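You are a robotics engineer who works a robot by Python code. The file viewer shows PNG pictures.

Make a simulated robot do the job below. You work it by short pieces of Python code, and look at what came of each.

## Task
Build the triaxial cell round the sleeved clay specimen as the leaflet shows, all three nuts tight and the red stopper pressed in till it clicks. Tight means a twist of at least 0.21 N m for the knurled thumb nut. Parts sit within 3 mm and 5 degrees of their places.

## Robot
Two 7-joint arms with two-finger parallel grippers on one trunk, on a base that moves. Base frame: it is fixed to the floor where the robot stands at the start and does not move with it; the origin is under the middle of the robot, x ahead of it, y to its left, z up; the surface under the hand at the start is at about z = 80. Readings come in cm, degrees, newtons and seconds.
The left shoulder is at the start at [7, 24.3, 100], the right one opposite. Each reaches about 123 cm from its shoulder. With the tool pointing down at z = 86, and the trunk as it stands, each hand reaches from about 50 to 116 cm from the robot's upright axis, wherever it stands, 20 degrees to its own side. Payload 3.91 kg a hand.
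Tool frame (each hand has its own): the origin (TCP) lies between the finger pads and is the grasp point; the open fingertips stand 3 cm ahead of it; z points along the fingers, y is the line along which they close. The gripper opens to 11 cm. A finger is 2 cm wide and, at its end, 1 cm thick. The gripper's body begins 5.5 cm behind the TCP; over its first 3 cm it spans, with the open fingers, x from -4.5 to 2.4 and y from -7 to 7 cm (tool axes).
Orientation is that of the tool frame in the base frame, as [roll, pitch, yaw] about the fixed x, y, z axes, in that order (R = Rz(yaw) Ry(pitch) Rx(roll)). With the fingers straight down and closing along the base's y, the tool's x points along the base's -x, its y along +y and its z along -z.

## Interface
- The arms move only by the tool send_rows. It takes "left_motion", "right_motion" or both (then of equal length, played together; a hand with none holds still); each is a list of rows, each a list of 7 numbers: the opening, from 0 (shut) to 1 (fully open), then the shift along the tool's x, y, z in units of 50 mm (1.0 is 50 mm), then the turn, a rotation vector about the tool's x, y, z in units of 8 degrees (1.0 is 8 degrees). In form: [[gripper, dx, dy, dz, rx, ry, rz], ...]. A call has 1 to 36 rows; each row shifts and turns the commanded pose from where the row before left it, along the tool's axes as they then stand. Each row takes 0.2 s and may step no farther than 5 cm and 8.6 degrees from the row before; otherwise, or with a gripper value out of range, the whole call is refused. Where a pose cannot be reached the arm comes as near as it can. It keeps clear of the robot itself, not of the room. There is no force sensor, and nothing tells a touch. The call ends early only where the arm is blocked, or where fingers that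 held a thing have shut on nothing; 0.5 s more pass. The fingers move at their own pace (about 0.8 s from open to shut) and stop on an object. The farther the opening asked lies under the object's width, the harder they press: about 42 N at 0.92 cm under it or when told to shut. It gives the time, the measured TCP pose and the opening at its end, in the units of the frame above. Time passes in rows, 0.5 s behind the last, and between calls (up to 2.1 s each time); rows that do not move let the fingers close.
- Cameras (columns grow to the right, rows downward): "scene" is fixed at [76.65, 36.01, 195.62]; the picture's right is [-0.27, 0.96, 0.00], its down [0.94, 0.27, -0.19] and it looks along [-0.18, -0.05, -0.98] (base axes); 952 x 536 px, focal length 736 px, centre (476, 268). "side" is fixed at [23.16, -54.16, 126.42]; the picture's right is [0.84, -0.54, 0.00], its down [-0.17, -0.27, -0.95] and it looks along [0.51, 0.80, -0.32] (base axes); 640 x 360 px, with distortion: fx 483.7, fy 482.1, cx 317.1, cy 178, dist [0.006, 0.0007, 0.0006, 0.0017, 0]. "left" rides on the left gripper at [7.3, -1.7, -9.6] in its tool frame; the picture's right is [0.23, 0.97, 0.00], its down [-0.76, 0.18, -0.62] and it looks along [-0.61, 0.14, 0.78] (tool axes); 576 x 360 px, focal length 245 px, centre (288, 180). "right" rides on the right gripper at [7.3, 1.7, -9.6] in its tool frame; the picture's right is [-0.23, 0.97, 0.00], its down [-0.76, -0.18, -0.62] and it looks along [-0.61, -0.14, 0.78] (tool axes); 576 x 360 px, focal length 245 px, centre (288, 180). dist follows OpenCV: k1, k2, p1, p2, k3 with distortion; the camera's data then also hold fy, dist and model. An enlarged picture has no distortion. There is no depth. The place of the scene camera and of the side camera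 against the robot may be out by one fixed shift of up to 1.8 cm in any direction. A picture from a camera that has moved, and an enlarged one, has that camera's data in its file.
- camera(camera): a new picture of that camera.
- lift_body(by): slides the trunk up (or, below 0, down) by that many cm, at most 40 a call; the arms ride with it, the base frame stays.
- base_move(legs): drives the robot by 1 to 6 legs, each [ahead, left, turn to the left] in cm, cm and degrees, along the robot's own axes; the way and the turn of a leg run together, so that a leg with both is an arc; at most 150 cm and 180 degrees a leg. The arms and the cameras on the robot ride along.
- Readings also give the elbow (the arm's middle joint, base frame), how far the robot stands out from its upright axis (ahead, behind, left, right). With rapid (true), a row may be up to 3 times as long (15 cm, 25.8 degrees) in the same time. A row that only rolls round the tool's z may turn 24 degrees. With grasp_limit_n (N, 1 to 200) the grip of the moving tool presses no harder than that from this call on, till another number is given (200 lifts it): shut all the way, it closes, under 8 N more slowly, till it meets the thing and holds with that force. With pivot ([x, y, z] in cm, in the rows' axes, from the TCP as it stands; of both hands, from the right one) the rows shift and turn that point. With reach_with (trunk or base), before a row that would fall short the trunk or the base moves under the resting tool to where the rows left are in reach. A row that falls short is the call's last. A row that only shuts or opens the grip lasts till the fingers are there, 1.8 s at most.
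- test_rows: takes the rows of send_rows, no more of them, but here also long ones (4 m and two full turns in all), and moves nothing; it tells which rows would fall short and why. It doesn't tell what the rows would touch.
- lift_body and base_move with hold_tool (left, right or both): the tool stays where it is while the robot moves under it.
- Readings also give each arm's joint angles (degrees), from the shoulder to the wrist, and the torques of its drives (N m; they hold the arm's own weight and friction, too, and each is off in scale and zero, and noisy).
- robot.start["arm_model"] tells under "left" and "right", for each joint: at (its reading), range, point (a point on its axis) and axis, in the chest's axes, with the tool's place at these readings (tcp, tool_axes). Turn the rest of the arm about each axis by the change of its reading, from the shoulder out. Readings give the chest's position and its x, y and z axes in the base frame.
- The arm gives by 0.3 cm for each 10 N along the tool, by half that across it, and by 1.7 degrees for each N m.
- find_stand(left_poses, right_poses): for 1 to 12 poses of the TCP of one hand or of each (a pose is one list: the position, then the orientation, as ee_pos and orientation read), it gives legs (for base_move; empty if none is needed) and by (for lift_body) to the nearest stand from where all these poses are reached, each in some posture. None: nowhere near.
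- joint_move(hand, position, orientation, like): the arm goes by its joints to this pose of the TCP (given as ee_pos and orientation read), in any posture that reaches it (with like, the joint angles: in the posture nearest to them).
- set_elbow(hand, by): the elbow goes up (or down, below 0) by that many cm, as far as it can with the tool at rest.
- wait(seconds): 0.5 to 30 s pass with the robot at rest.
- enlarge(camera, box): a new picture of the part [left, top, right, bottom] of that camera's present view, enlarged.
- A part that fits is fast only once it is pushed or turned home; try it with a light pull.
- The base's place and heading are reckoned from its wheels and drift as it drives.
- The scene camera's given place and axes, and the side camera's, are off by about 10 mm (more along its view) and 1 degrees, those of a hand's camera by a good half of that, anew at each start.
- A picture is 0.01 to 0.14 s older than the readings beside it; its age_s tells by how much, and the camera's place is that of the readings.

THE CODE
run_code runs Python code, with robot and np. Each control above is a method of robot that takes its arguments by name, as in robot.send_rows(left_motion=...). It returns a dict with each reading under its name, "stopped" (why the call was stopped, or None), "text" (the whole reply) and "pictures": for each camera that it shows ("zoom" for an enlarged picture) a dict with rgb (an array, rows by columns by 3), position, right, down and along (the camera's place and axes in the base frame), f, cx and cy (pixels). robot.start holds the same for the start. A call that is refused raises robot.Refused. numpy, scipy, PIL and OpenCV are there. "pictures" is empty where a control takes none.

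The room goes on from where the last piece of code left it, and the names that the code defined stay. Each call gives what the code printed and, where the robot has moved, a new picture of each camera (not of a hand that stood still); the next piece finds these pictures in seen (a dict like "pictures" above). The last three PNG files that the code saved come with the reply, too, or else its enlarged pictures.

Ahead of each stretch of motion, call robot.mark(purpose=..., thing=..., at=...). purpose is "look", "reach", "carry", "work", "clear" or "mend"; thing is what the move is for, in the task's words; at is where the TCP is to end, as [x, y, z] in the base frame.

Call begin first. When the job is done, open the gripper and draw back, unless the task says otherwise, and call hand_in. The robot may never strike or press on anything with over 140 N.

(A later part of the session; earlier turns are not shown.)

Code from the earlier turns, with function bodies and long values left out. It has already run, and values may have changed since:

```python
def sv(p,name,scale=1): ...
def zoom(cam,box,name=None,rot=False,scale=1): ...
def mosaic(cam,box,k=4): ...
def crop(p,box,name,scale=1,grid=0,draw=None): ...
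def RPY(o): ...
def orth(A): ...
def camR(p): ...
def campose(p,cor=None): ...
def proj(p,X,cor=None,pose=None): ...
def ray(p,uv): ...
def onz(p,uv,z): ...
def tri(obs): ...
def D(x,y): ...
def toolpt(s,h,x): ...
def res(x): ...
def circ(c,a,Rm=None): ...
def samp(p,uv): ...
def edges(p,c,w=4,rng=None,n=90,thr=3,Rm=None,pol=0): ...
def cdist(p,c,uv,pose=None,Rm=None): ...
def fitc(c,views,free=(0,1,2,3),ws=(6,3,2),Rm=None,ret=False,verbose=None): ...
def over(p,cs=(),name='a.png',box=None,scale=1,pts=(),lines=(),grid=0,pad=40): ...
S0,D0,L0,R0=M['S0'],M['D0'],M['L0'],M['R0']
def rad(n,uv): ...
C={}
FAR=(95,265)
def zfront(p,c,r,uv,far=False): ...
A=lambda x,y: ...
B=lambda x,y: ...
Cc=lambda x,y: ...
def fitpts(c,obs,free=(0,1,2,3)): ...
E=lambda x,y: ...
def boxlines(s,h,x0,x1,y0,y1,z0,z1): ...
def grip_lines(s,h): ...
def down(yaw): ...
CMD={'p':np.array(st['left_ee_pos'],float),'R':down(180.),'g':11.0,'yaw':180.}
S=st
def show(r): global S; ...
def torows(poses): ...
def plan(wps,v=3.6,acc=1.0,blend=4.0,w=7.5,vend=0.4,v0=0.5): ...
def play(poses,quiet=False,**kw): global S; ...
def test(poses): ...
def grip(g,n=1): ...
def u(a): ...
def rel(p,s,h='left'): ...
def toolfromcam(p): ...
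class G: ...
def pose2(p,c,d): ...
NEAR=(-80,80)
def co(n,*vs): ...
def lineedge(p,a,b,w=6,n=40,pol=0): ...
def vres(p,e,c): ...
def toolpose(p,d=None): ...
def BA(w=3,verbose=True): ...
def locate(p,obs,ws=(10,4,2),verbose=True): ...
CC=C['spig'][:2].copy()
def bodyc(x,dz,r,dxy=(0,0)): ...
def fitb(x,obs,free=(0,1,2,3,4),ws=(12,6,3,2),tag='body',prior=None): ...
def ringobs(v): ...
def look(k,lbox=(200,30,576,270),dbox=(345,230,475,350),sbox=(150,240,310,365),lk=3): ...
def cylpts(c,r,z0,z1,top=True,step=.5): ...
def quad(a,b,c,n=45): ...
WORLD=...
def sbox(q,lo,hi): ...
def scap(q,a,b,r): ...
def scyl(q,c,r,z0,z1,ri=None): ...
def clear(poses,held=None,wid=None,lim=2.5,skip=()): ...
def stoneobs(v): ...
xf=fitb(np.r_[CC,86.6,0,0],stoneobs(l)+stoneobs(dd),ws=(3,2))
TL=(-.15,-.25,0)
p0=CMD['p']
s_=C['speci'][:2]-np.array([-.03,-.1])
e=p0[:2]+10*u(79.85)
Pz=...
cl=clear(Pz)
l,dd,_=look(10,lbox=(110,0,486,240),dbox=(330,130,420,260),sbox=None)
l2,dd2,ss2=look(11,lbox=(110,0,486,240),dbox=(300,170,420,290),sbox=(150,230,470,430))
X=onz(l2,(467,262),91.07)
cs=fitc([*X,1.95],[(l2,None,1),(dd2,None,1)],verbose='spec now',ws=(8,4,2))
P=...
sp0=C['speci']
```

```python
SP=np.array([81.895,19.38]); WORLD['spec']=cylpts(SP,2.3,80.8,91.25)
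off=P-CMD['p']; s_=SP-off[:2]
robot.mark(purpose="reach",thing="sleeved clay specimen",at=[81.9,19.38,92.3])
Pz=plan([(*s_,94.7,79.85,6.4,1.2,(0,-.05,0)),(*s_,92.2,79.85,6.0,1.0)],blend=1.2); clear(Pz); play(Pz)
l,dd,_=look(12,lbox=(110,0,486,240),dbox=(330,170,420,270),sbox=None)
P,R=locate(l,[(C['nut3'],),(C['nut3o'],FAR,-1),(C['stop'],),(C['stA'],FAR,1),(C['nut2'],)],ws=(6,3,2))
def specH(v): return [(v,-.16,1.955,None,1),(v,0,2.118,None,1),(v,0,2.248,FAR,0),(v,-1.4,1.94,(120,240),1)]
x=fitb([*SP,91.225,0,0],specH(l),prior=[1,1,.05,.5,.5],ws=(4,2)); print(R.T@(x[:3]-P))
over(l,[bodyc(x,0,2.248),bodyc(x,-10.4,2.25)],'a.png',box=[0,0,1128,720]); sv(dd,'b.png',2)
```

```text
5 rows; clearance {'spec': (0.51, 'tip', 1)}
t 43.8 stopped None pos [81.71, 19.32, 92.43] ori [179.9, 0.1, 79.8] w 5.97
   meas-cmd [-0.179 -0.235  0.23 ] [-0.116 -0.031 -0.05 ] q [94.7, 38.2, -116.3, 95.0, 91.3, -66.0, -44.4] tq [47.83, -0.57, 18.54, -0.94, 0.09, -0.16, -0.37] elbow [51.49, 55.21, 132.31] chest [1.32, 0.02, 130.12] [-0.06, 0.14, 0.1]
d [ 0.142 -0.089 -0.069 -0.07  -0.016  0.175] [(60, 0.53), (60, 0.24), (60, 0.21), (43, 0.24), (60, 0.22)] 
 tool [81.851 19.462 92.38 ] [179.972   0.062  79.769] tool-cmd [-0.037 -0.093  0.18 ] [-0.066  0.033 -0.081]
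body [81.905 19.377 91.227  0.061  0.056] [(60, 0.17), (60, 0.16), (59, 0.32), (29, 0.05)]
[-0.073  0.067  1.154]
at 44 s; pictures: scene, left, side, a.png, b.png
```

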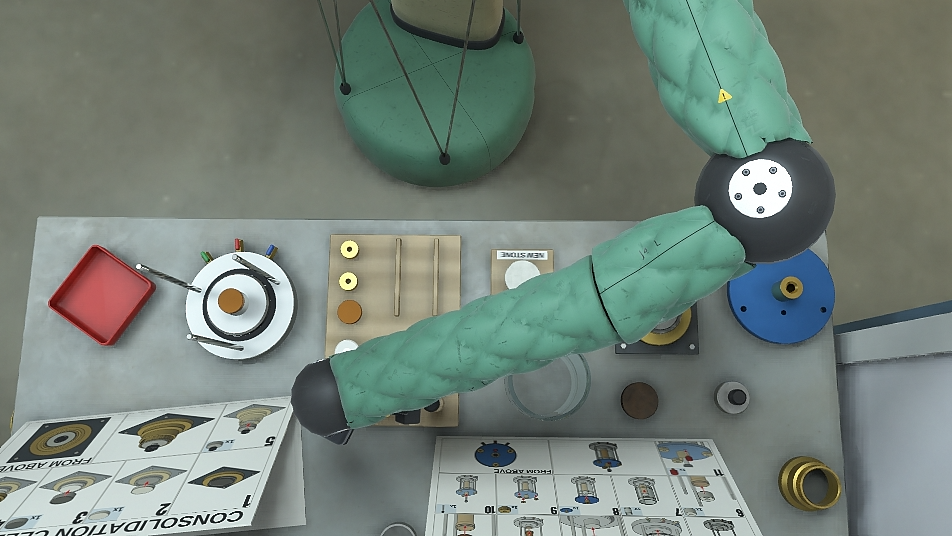

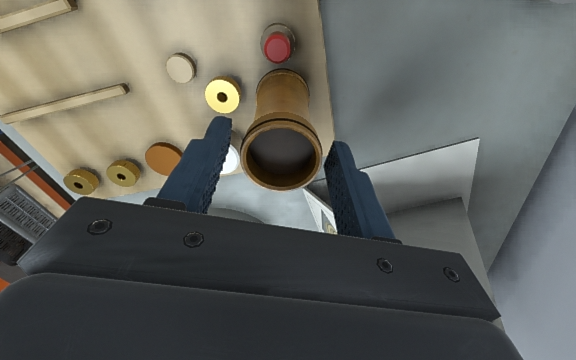

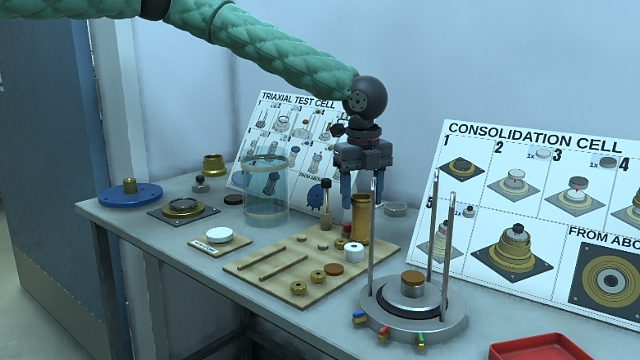

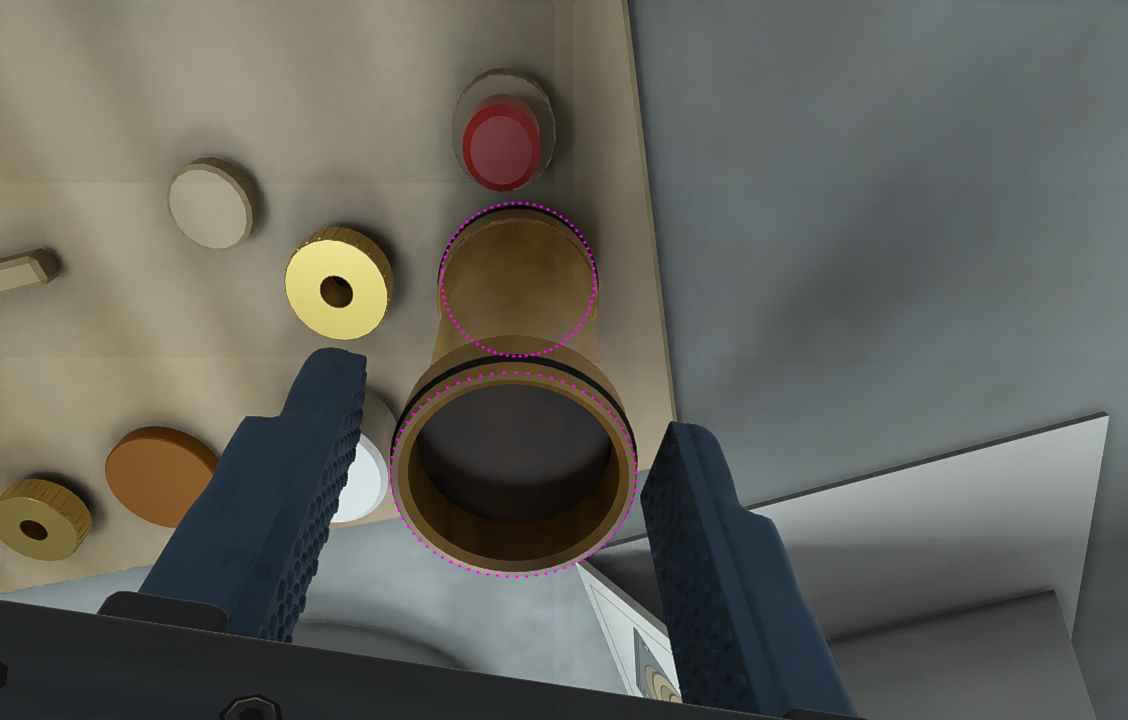

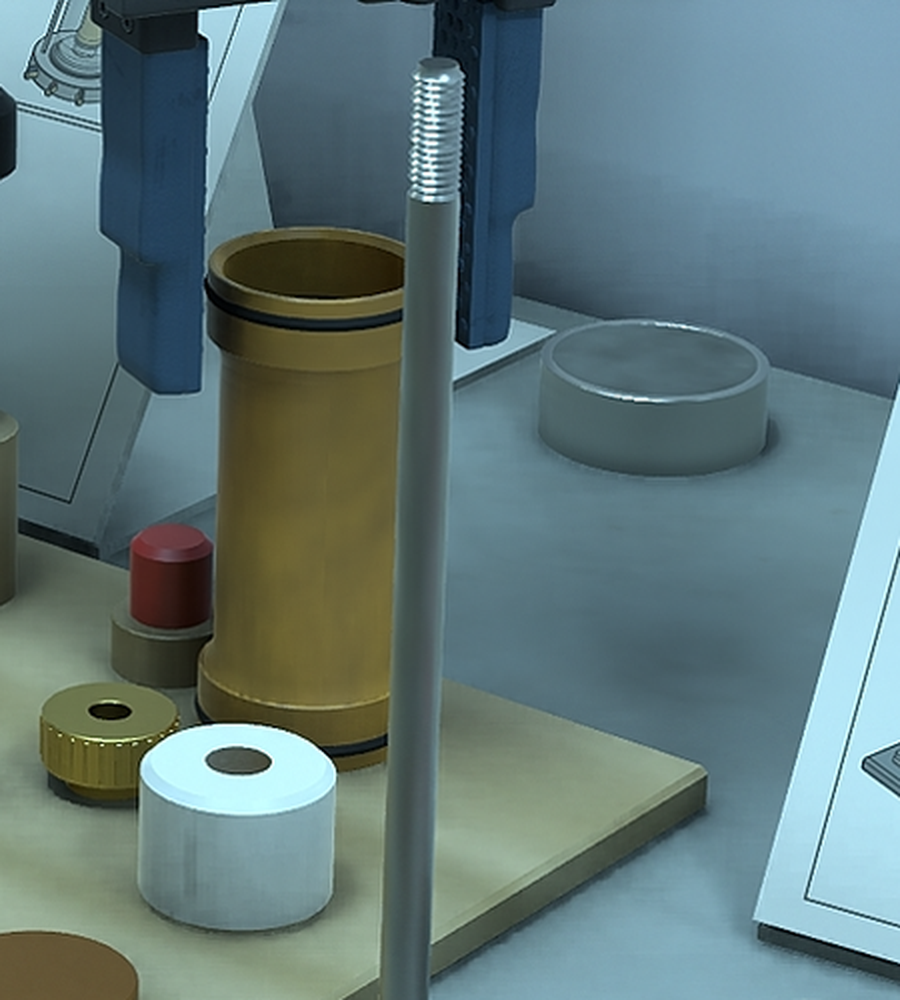

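```python
l12=l
play(grip(0),grasp_limit_n=10)
assert 4.2<S['left_width']<4.7
del WORLD['spec']
OC=np.array([-.03,-.08,.1]); c=(CC+C['st1'][:2])/2-OC[:2]; p0=CMD['p']; e=c+11*u(79.85)
Pz=plan([(p0[0],p0[1],100.5,79.85,0,1.6),(*e,101,79.85,0,2.5,(-.1,-.15,0)),(*c,100.6,79.85,0,2),(*c,98.9,79.85,0,.8)],blend=[3.5,4,1.5],acc=.5)
cl=clear(Pz,held=lambda q:scyl(q,(0,0),2.3,1.15,11.55),wid=4.5)
robot.mark(purpose="carry",thing="sleeved clay specimen",at=[float(CC[0]),float(CC[1]),96.8])
play(Pz)
l,dd,ss=look(13,lbox=(110,0,486,240),dbox=(360,190,470,330))
sv(l,'a.png'); sv(dd,'b.png',2); sv(ss,'c.png')
```

```text
t 45.4 stopped None pos [81.74, 19.31, 92.44] ori [-179.8, 0.0, 79.8] w 4.5
   meas-cmd [-0.149 -0.245  0.24 ] [ 0.035  0.247 -0.05 ] q [94.6, 38.1, -116.2, 94.7, 91.6, -66.3, -44.7] tq [47.91, 0.97, 18.0, 0.31, 0.12, -0.1, -0.39] elbow [51.79, 55.03, 132.18] chest [1.32, 0.01, 130.12] [-0.06, 0.14, 0.1]
19 rows; clearance {'nut3': (1.28, 'held', 1), 'stop': (0.8, 'held', 2), 'stoph': (0.32, 'held', 0), 'rodB': (1.58, 'finger', 15), 'rodC': (1.6, 'finger', 15), 'ped': (0.72, 'held', 18)}
t 50.4 stopped None pos [73.78, -4.49, 98.84] ori [-179.7, 0.0, 79.8] w 4.5
   meas-cmd [-0.208 -0.115 -0.06 ] [ 0.153  0.445 -0.05 ] q [98.8, 21.0, -112.9, 100.3, 94.6, -69.0, -23.3] tq [51.64, 1.45, 19.91, -1.4, -0.01, -0.26, -0.26] elbow [58.36, 40.28, 136.12] chest [1.51, -0.22, 129.52] [-0.06, 0.14, 0.1]
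at 50 s; pictures: scene, left, side, a.png, b.png, c.png
```

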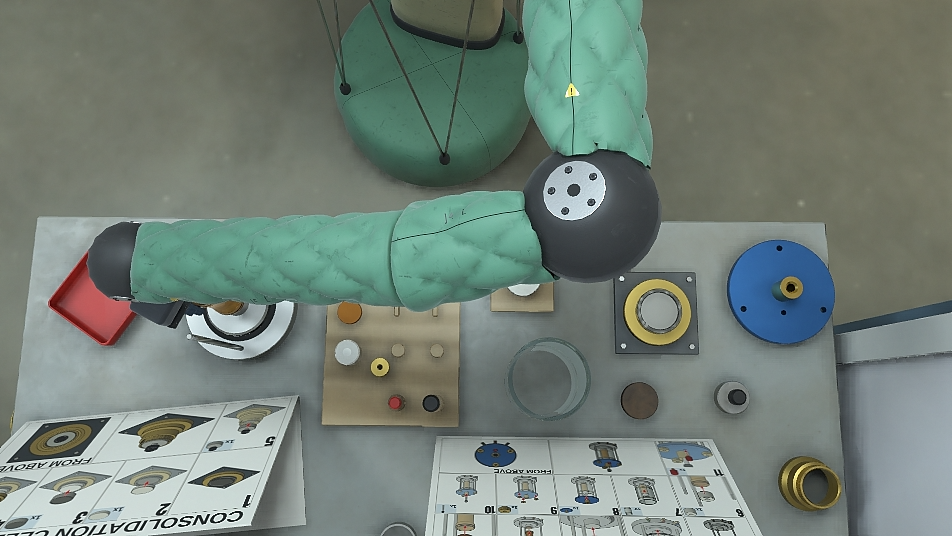

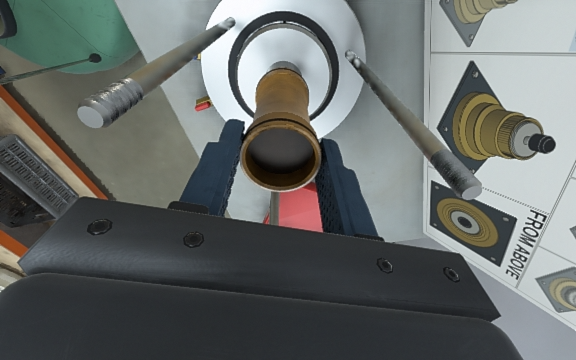

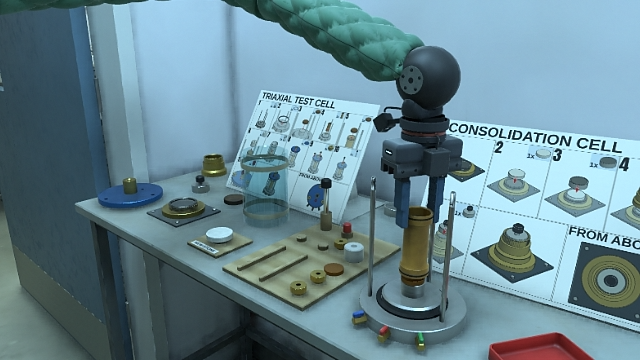

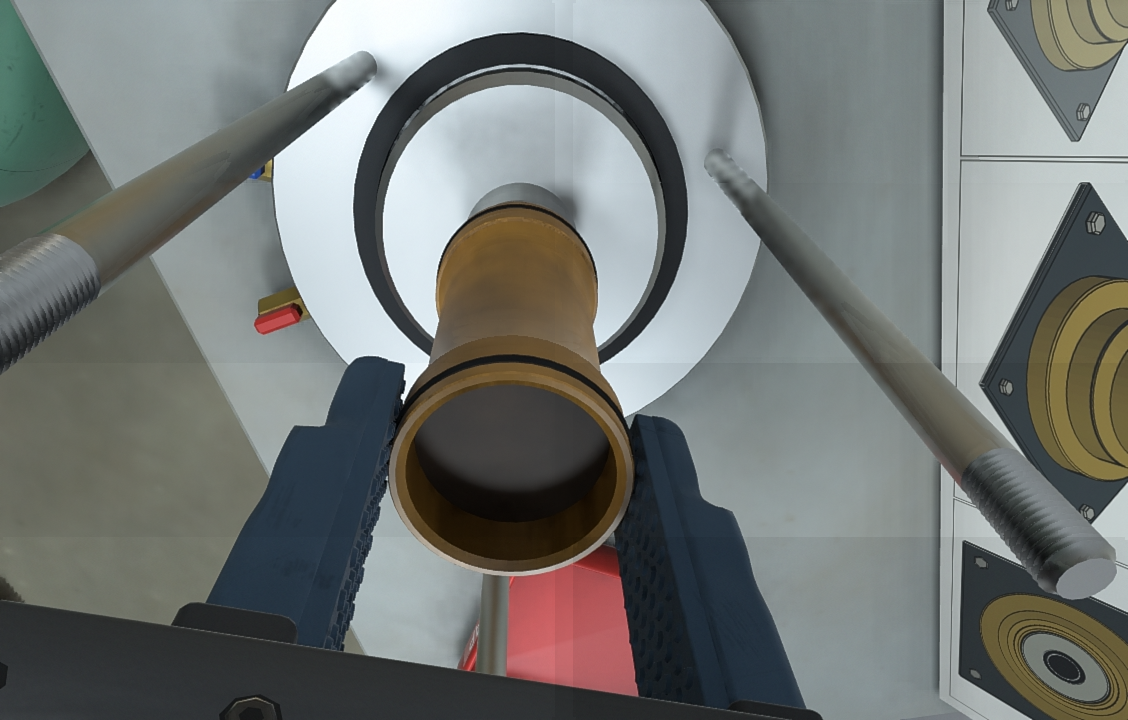

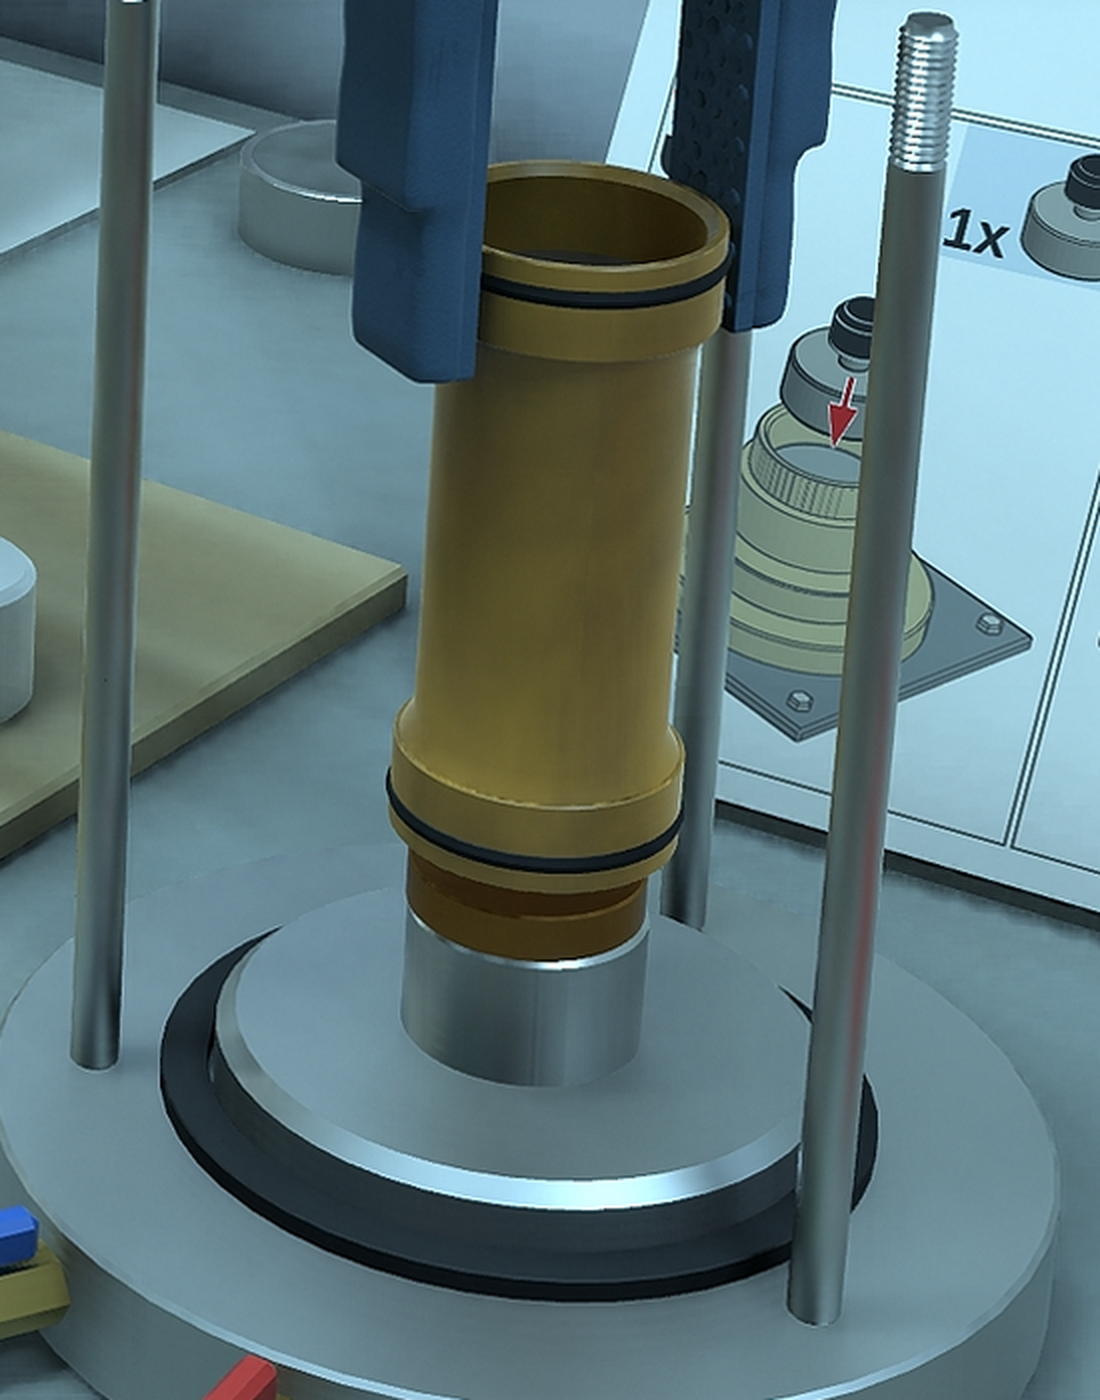

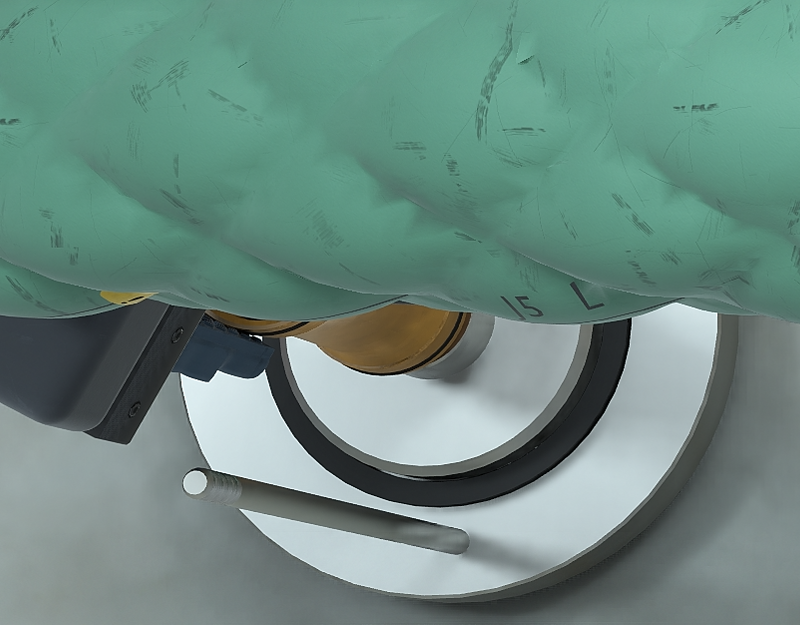

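```python
P,R=locate(l,[(C['plate'],None,-1),(C['spig'],None,-1),(C['rodC'],)],ws=(6,3,2))
def specS(v): return [(v,-.16,1.955,None,1),(v,-10.4,2.25,(-80,80),0)]
x=fitb(np.r_[P+R@[-.07,0,1.17],0,0],specH(l)+specS(dd)+[(l,-10.4,2.25,(-50,50),1),(ss,-10.4,2.25,(-60,10),1)],ws=(6,3,2)); print(R.T@(x[:3]-P))
bot=bodyc(x,-10.4,2.25)[0]; print(bot,CC,C['st1'])
print(fitc(bot,[(dd,NEAR),(l,(-50,50),1),(ss,(-60,10),1)],free=(0,1,2),ws=(3,2),verbose='bot'))
over(dd,[bodyc(x,0,2.248),bodyc(x,-10.4,2.25),C['st1']],'b.png',scale=2.5); over(l,[bodyc(x,0,2.248),bodyc(x,-10.4,2.25)],'a.png',scale=2.5)
```

```text
d [-0.012  0.067 -0.043  0.121 -0.028 -0.009] [(30, 0.22), (47, 0.21), (22, 0.56)] 
 tool [73.96  -4.466 98.855] [-179.793   -0.047   79.757] tool-cmd [-0.028 -0.092 -0.045] [ 0.183  0.345 -0.093]
body [73.962 -4.539 97.705  0.132  0.24 ] [(54, 0.33), (60, 0.34), (60, 0.31), (45, 0.3), (31, 0.2), (59, 0.34), (59, 0.41), (60, 1.17)]
[-0.072  0.018  1.149]
[73.918 -4.515 87.306  2.25 ] [73.988 -4.458] [73.929 -4.452 86.602  1.882]
bot [73.911 -4.522 87.329  2.25 ] [(88, 0.24), (89, 0.44), (87, 0.81)]
[73.911 -4.522 87.329  2.25 ]
at 50 s; pictures: b.png, a.png
```

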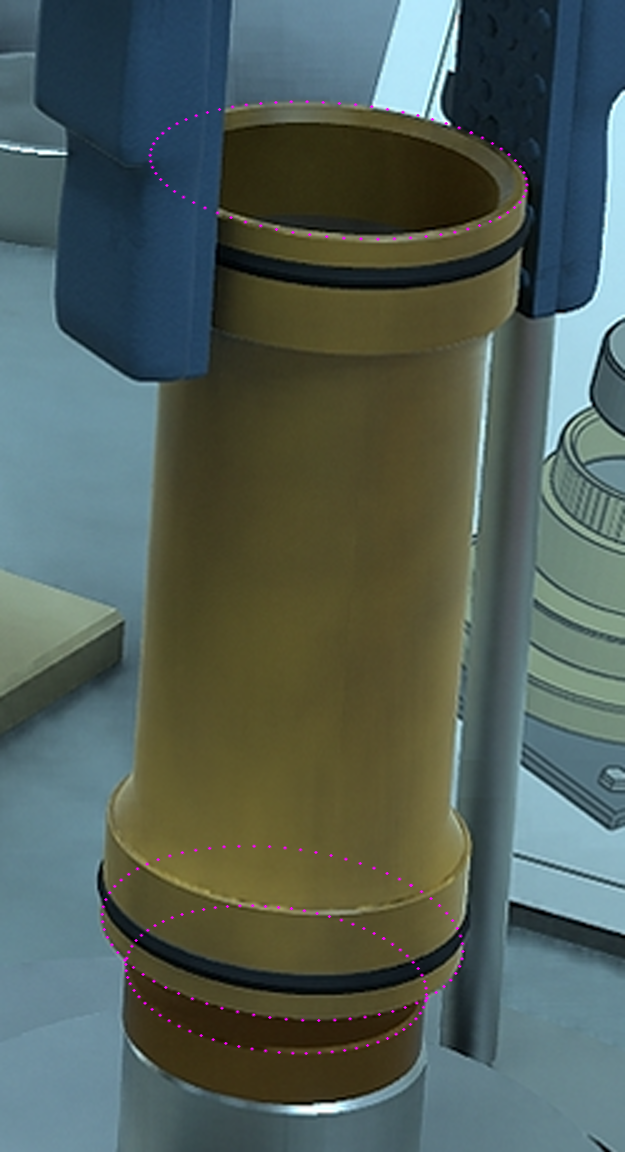

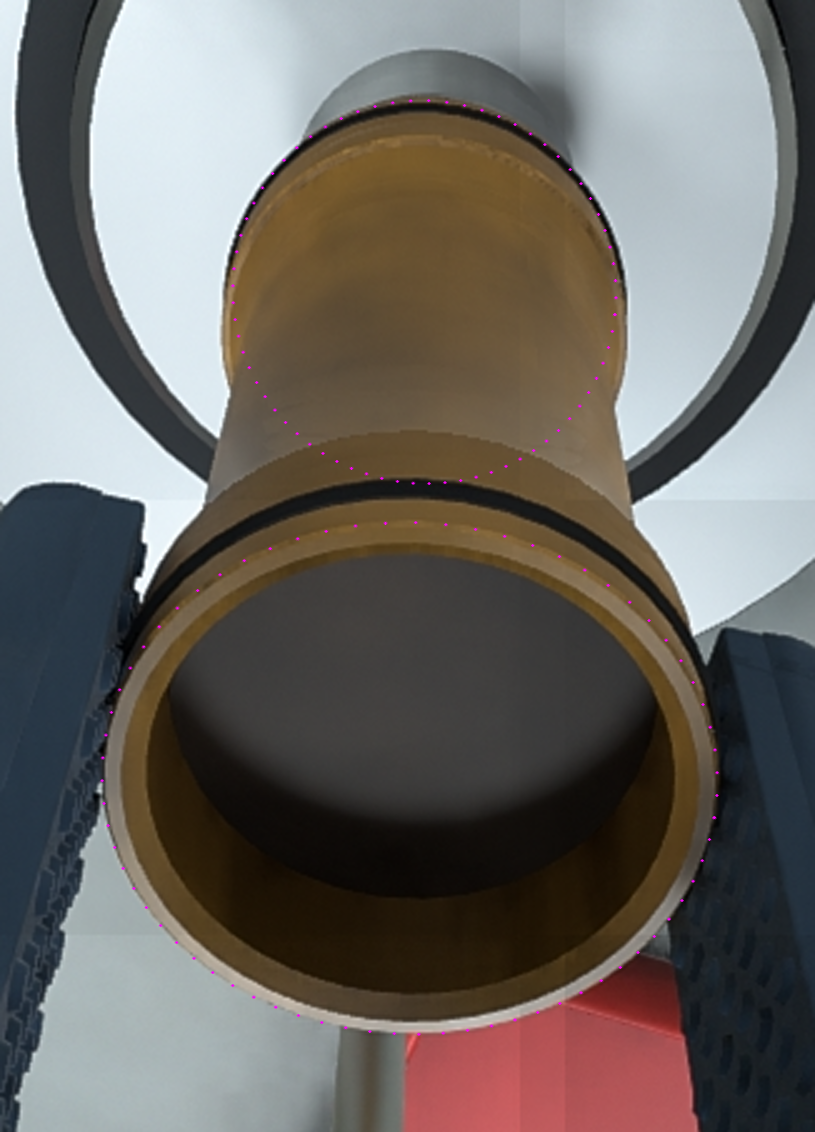

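```python
q=CMD['p']+[.06,.06,0]
play(plan([(q[0],q[1],q[2]-.4,79.85,0),(q[0]+.02,q[1],q[2]-2.17,79.85,0)],v=.35,vend=.15,v0=.25,blend=.2))
l,dd,_=look(14,lbox=(110,0,486,240),dbox=(360,190,470,330),sbox=None)
P,R=locate(l,[(C['plate'],None,-1),(C['spig'],None,-1)],ws=(6,3,2))
x=fitb(np.r_[P+R@[-.07,0,1.15],0,0],specH(l)+specS(dd)+[(l,-10.4,2.25,(-50,50),1)],ws=(6,3,2)); print(R.T@(x[:3]-P), bodyc(x,-10.4,2.25)[0])
over(dd,[bodyc(x,0,2.248),bodyc(x,-10.4,2.25)],'b.png',scale=2,pad=100)
```

```text
t 52.3 stopped None pos [74.0, -4.47, 96.7] ori [180.0, 0.0, 79.8] w 4.5
   meas-cmd [-0.068 -0.155 -0.03 ] [ 0.1   0.15 -0.05] q [97.4, 20.7, -113.4, 99.7, 93.1, -68.3, -23.1] tq [50.8, 2.56, 18.74, -1.7, -0.54, -0.26, -0.21] elbow [58.76, 40.24, 134.76] chest [1.51, -0.24, 129.55] [-0.06, 0.14, 0.1]
d [ 0.098 -0.033  0.082 -0.024 -0.063  0.012] [(29, 0.23), (48, 0.24)] 
 tool [74.068 -4.409 96.865] [-179.912   -0.113   79.732] tool-cmd [ 0.    -0.094  0.135] [ 0.227  0.217 -0.118]
body [74.072 -4.49  95.713  0.377  0.08 ] [(55, 0.2), (60, 0.22), (59, 0.3), (47, 0.22), (30, 0.17), (60, 0.24), (56, 0.9)]
[-0.082  0.02   1.151] [74.058 -4.422 85.313  2.25 ]
at 52 s; pictures: scene, left, side, b.png
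```

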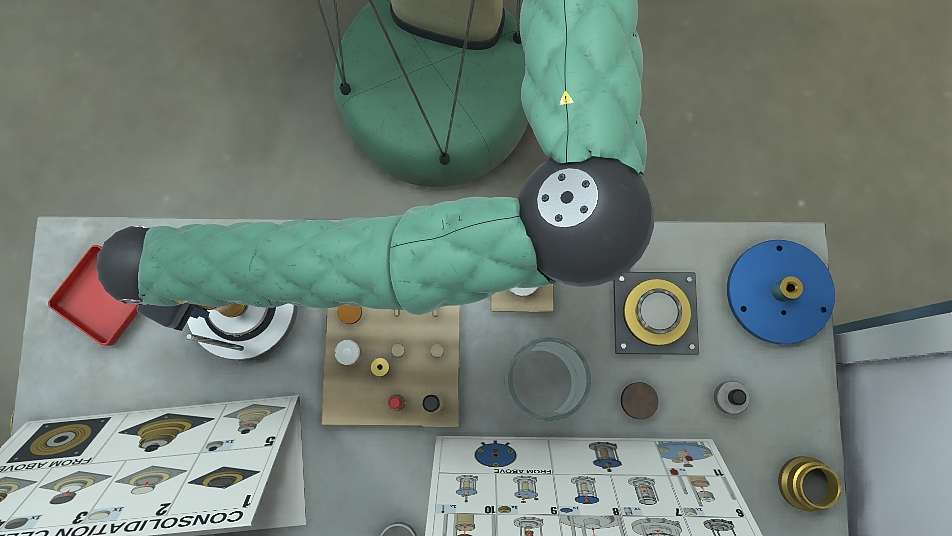

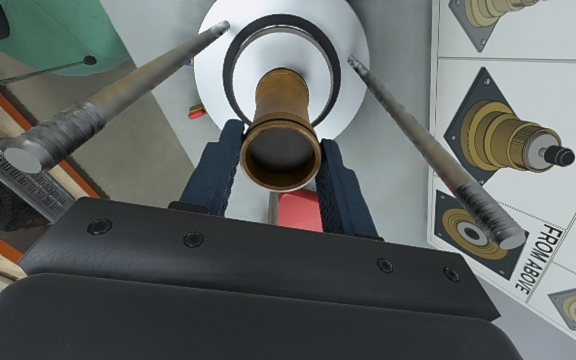

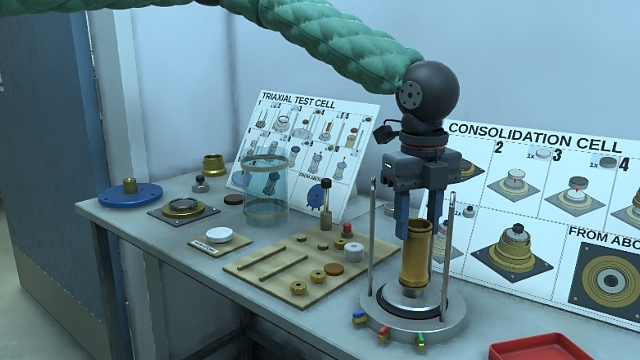

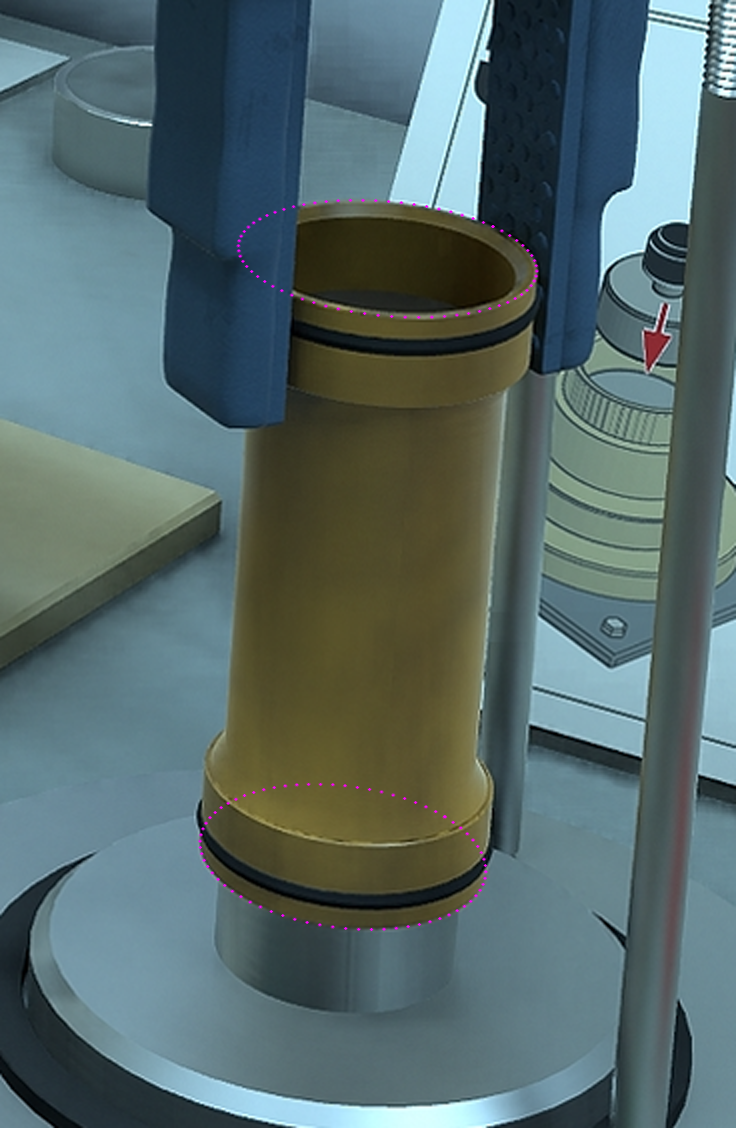

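```python
q=CMD['p']+[-.04,0,-.15]
play([(q,CMD['R'],0,79.85)],quiet=True)
robot.mark(purpose="clear",thing="sleeved clay specimen",at=[float(CC[0]),float(CC[1]),101.])
play(grip(5.7))
l,dd,_=look(15,lbox=(110,0,486,240),dbox=(360,190,470,330),sbox=None)
P,R=locate(l,[(C['plate'],None,-1),(C['spig'],None,-1)],ws=(6,3,2))
x=fitb(np.r_[CC,95.64,0,0],specH(l)+specS(dd),ws=(6,3,2)); print(bodyc(x,-10.4,2.25)[0]); XS=x
over(dd,[bodyc(x,0,2.248),bodyc(x,-10.4,2.25)],'b.png',scale=2,pad=100)
```

```text
t 53.3 stopped None pos [73.93, -4.48, 96.77] ori [-179.9, -0.1, 79.9] w 5.67
   meas-cmd [-0.098 -0.165  0.19 ] [0.216 0.231 0.05 ] q [97.3, 20.7, -113.5, 99.7, 93.0, -68.3, -23.0] tq [49.95, 0.85, 18.18, -1.1, 0.01, -0.35, -0.2] elbow [58.74, 40.02, 134.72] chest [1.5, -0.24, 129.55] [-0.06, 0.14, 0.1]
d [ 0.07   0.053  0.019  0.02  -0.043  0.01 ] [(31, 0.22), (48, 0.22)] 
 tool [74.035 -4.395 96.726] [-179.943   -0.17    79.798] tool-cmd [ 0.007 -0.08   0.146] [ 0.278  0.176 -0.052]
body [74.041 -4.433 95.644  0.163 -0.083] [(56, 0.16), (60, 0.22), (59, 0.29), (52, 0.19), (39, 0.29), (60, 0.23)]
[74.056 -4.404 85.244  2.25 ]
at 53 s; pictures: scene, left, side, b.png
```

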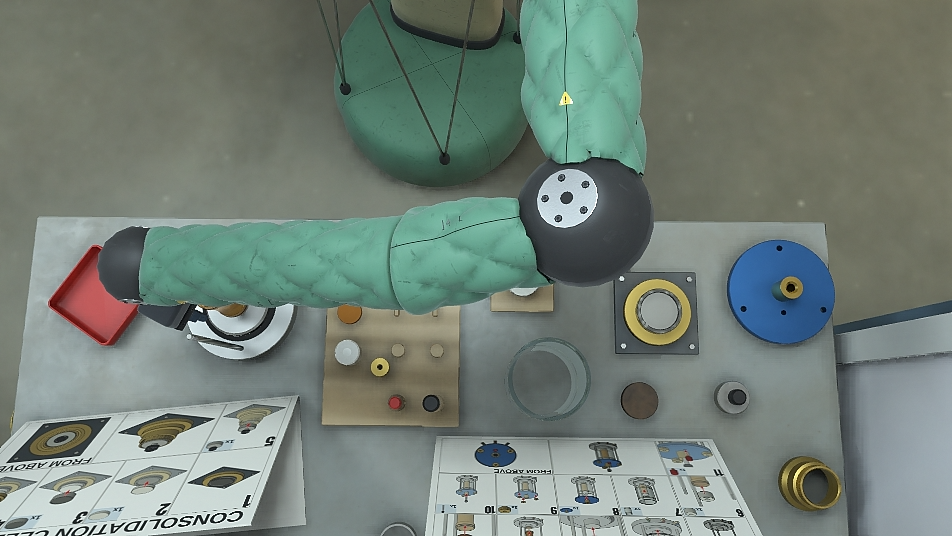

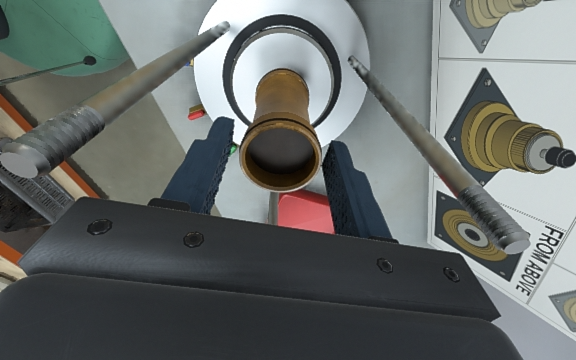

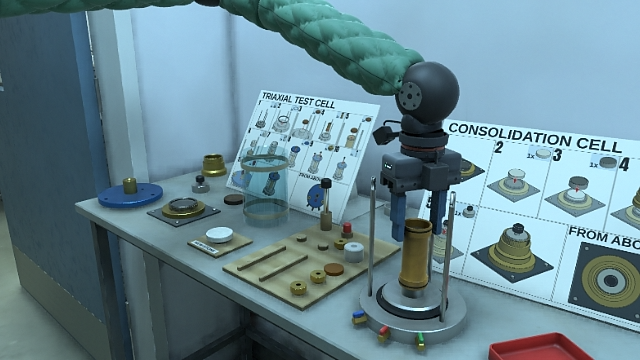

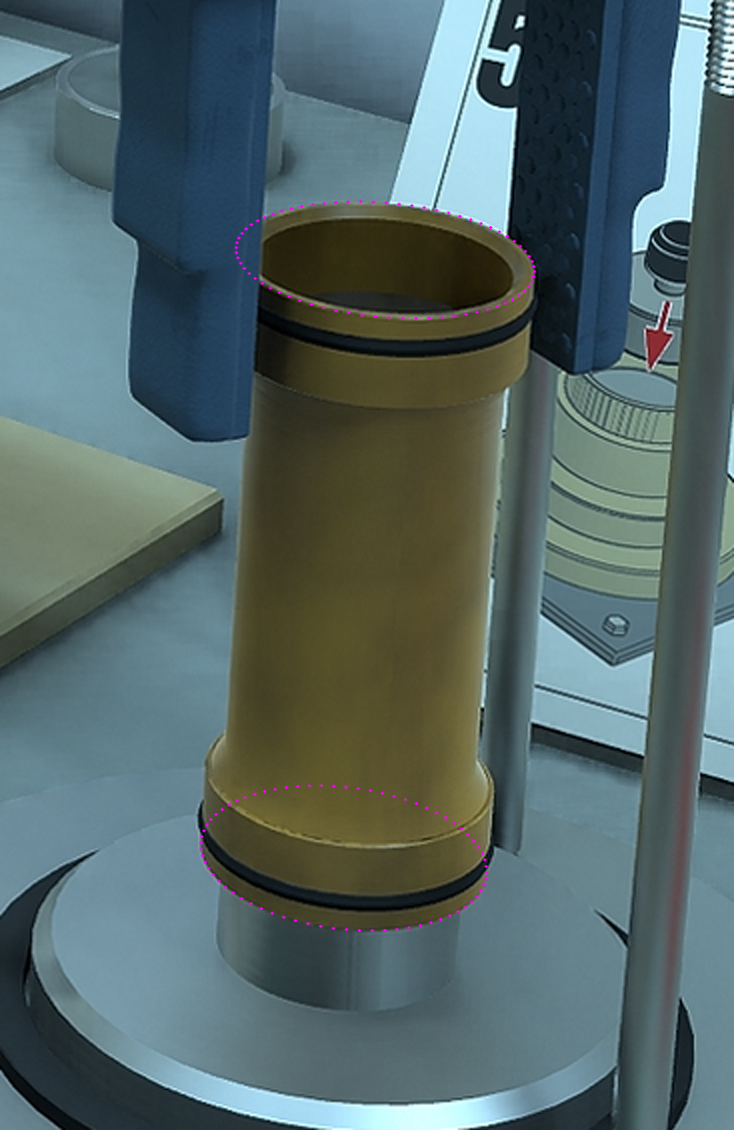

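```python
WORLD['spec']=cylpts(XS,2.3,85.2,95.65)
p0=CMD['p']; a_=C['stA'][:2]-np.array([-.05,-.12]); e=p0[:2]+9*u(82)
Pz=plan([(p0[0],p0[1],101.5,79.85,5.7,2),(*e,101.5,75,5.4),(*a_,98,62,5.2,None,(0,-.15,0)),(*a_,90,60,5.2),(*a_,85.6,60,5.2,1.8)],blend=[2.2,4,4,2]); cl=clear(Pz)
robot.mark(purpose="reach",thing="upper porous stone",at=[float(C['stA'][0]),float(C['stA'][1]),84.2])
assert min(v[0] for v in cl.values())>.45
play(Pz)
l,_,_=look(16,lbox=(110,0,486,240),dbox=None,sbox=None)
P,R=locate(l,[(C['capd'],),(C['nut3'],),(C['nut3o'],FAR,-1),(C['nut2'],),(C['nut1'],),(C['stop'],),(C['stA'],FAR,1)],ws=(6,3,2))
over(l,[C[k] for k in ('capd','nut3','nut2','nut1','stop','stA')],'a.png',box=[0,0,1128,720])
```

```text
13 rows; clearance {'rodA': (2.01, 'box', 0), 'rodB': (0.72, 'body', 0), 'rodC': (0.72, 'body', 0), 'spec': (0.52, 'tip', 0), 'cap': (1.84, 'tip', 12), 'nut2': (1.29, 'tip', 12), 'stA': (1.22, 'tip', 12)}
t 57.0 stopped None pos [70.09, 12.12, 85.58] ori [179.7, -0.2, 60.1] w 5.4
   meas-cmd [-0.082 -0.161 -0.02 ] [ 0.023 -0.21   0.1  ] q [91.7, 35.5, -120.3, 107.4, 81.0, -61.5, -45.7] tq [44.46, 0.34, 16.46, 1.64, -0.07, -0.13, -0.26] elbow [52.77, 53.07, 129.61] chest [1.39, 0.11, 130.01] [-0.06, 0.14, 0.1]
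d [ 0.167  0.     0.009 -0.032 -0.     0.037] [(51, 0.2), (0, None), (0, None), (40, 0.39), (13, 0.7), (0, None), (60, 0.04)] 
 tool [70.138 12.155 85.707] [179.706  -0.239  60.213] tool-cmd [-0.034 -0.126  0.107] [ 0.06  -0.224  0.213]
at 57 s; pictures: scene, left, side, a.png
```

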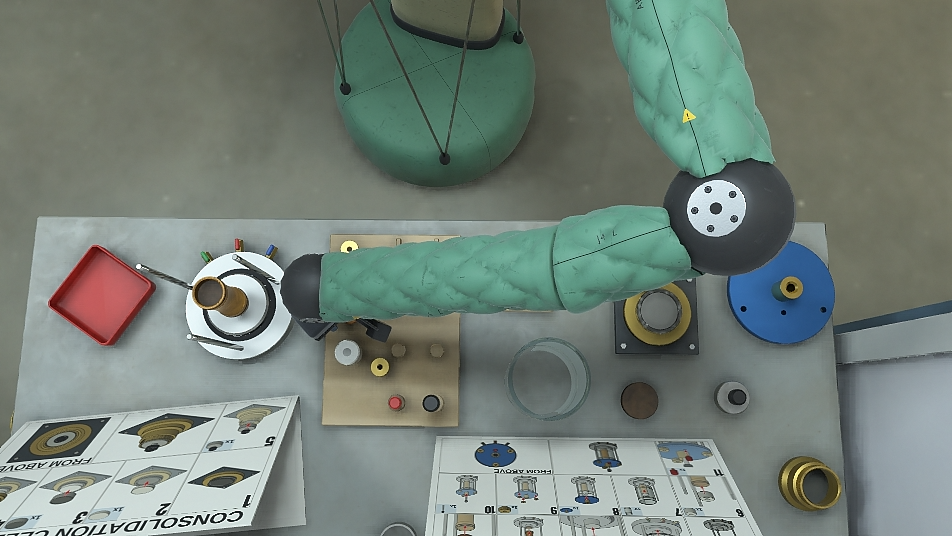

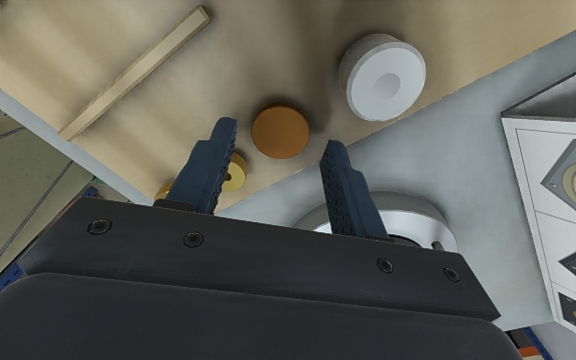

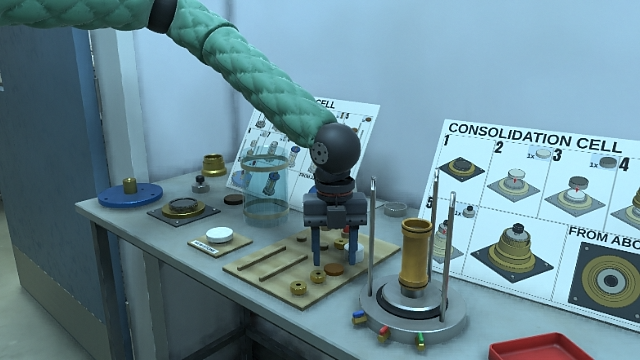

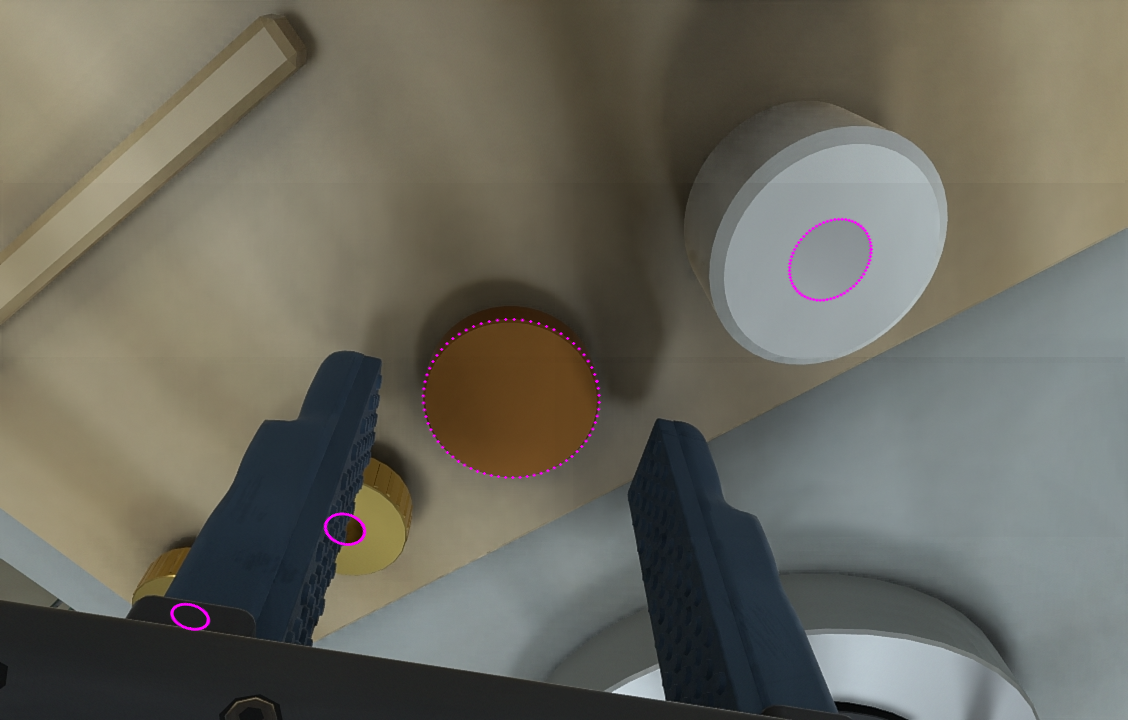

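```python
off=P-CMD['p']; tg=np.r_[C['stA'][:2],84.19]-off
play(plan([(*tg,60,4.9,None,(0,0,0))],v=.8),quiet=True); play(grip(0),grasp_limit_n=15)
assert 3.5<S['left_width']<3.95
l,_,_=look(17,lbox=(180,70,372,190),dbox=None,sbox=None); P,R=toolpose(l)
x=fitb(np.r_[P+R@[0,0,2.6],0,0],stoneobs(l),prior=[1,1,1,1,1]); print(R.T@(x[:3]-P))
del WORLD['stA']
OC=np.array([0,-.09,.1]); c=XS[:2]-OC[:2]; p0=CMD['p']; e=c+9*u(84)
Pz=plan([(p0[0],p0[1],90,60,0,2.5),(p0[0]+1.5,p0[1]-1,101,62,0),(*e,102,66,0,2.5,(-.1,-.1,0)),(*c,101.6,70,0,2),(*c,99.7,70,0,.8)],blend=[2,4,3,1.5],acc=.7)
cl=clear(Pz,held=lambda q:scyl(q,(0,0),1.9,2.6,3.4),wid=3.8)
assert min(v[0] for v in cl.values())>.45 and (R.T@(x[:3]-P))[2]<2.8
robot.mark(purpose="carry",thing="upper porous stone",at=[float(XS[0]),float(XS[1]),98.7])
play(Pz)
l,dd,_=look(18,lbox=(110,0,486,240),dbox=(360,170,470,250),sbox=None)
P,R=locate(l,[(C['plate'],None,-1),(C['spig'],None,-1),(C['rodC'],)],ws=(6,3,2))
x0=np.r_[P+R@[0,0,2.6],0,0]
xh=fitb(x0,stoneobs(l),prior=[1,1,1,1,1],ws=(6,3,2)); xf=fitb(xh,stoneobs(l)+stoneobs(dd),ws=(4,3,2)); print(R.T@(xf[:3]-P),XS)
over(l,[bodyc(XS,0,2.25),bodyc(xf,0,1.882)],'a.png',box=[0,0,1128,720]); over(dd,[bodyc(XS,0,2.25),bodyc(xf,0,1.882)],'b.png',scale=3,pad=100)
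```

```text
t 60.0 stopped None pos [70.07, 12.2, 84.12] ori [-179.8, -0.2, 60.2] w 3.64
   meas-cmd [-0.086 -0.087  0.037] [0.273 0.074 0.2  ] q [90.5, 35.2, -120.3, 106.4, 80.6, -61.2, -46.1] tq [46.76, 1.69, 16.87, 3.03, 0.03, -0.28, -0.35] elbow [53.02, 52.58, 128.43] chest [1.39, 0.11, 130.01] [-0.06, 0.14, 0.1]
body [70.076 12.08  81.62   0.124 -0.085] [(57, 0.24), (58, 0.24)]
[-0.076  0.024  2.655]
16 rows; clearance {'cap': (1.7, 'finger', 0), 'nut2': (1.3, 'tip', 1), 'rodB': (1.51, 'finger', 11), 'rodC': (1.94, 'finger', 12), 'spec': (0.65, 'held', 15)}
t 64.2 stopped None pos [74.0, -4.39, 99.78] ori [-180.0, 0.1, 69.9] w 3.64
   meas-cmd [-0.041 -0.047  0.08 ] [ 0.006  0.134 -0.1  ] q [98.5, 21.4, -111.9, 100.4, 94.2, -70.0, -33.4] tq [50.24, 1.09, 18.94, -0.46, -0.03, -0.15, -0.19] elbow [58.2, 40.77, 136.21] chest [1.42, -0.14, 130.01] [-0.06, 0.14, 0.1]
d [ 0.116 -0.029 -0.093 -0.057 -0.129  0.031] [(29, 0.27), (46, 0.2), (58, 0.25)] 
 tool [74.068 -4.399 99.758] [-179.885    0.11    69.671] tool-cmd [ 0.027 -0.055  0.058] [ 0.036  0.246 -0.329]
body [74.062 -4.471 97.112  0.037 -0.042] [(57, 0.17), (60, 0.14)]
body [74.069 -4.441 97.174  0.336 -0.024] [(56, 0.48), (60, 0.25), (47, 0.25), (55, 0.27)]
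[-0.034  0.02   2.584] [74.041 -4.433 95.644  0.163 -0.083]
at 64 s; pictures: scene, left, side, a.png, b.png
```

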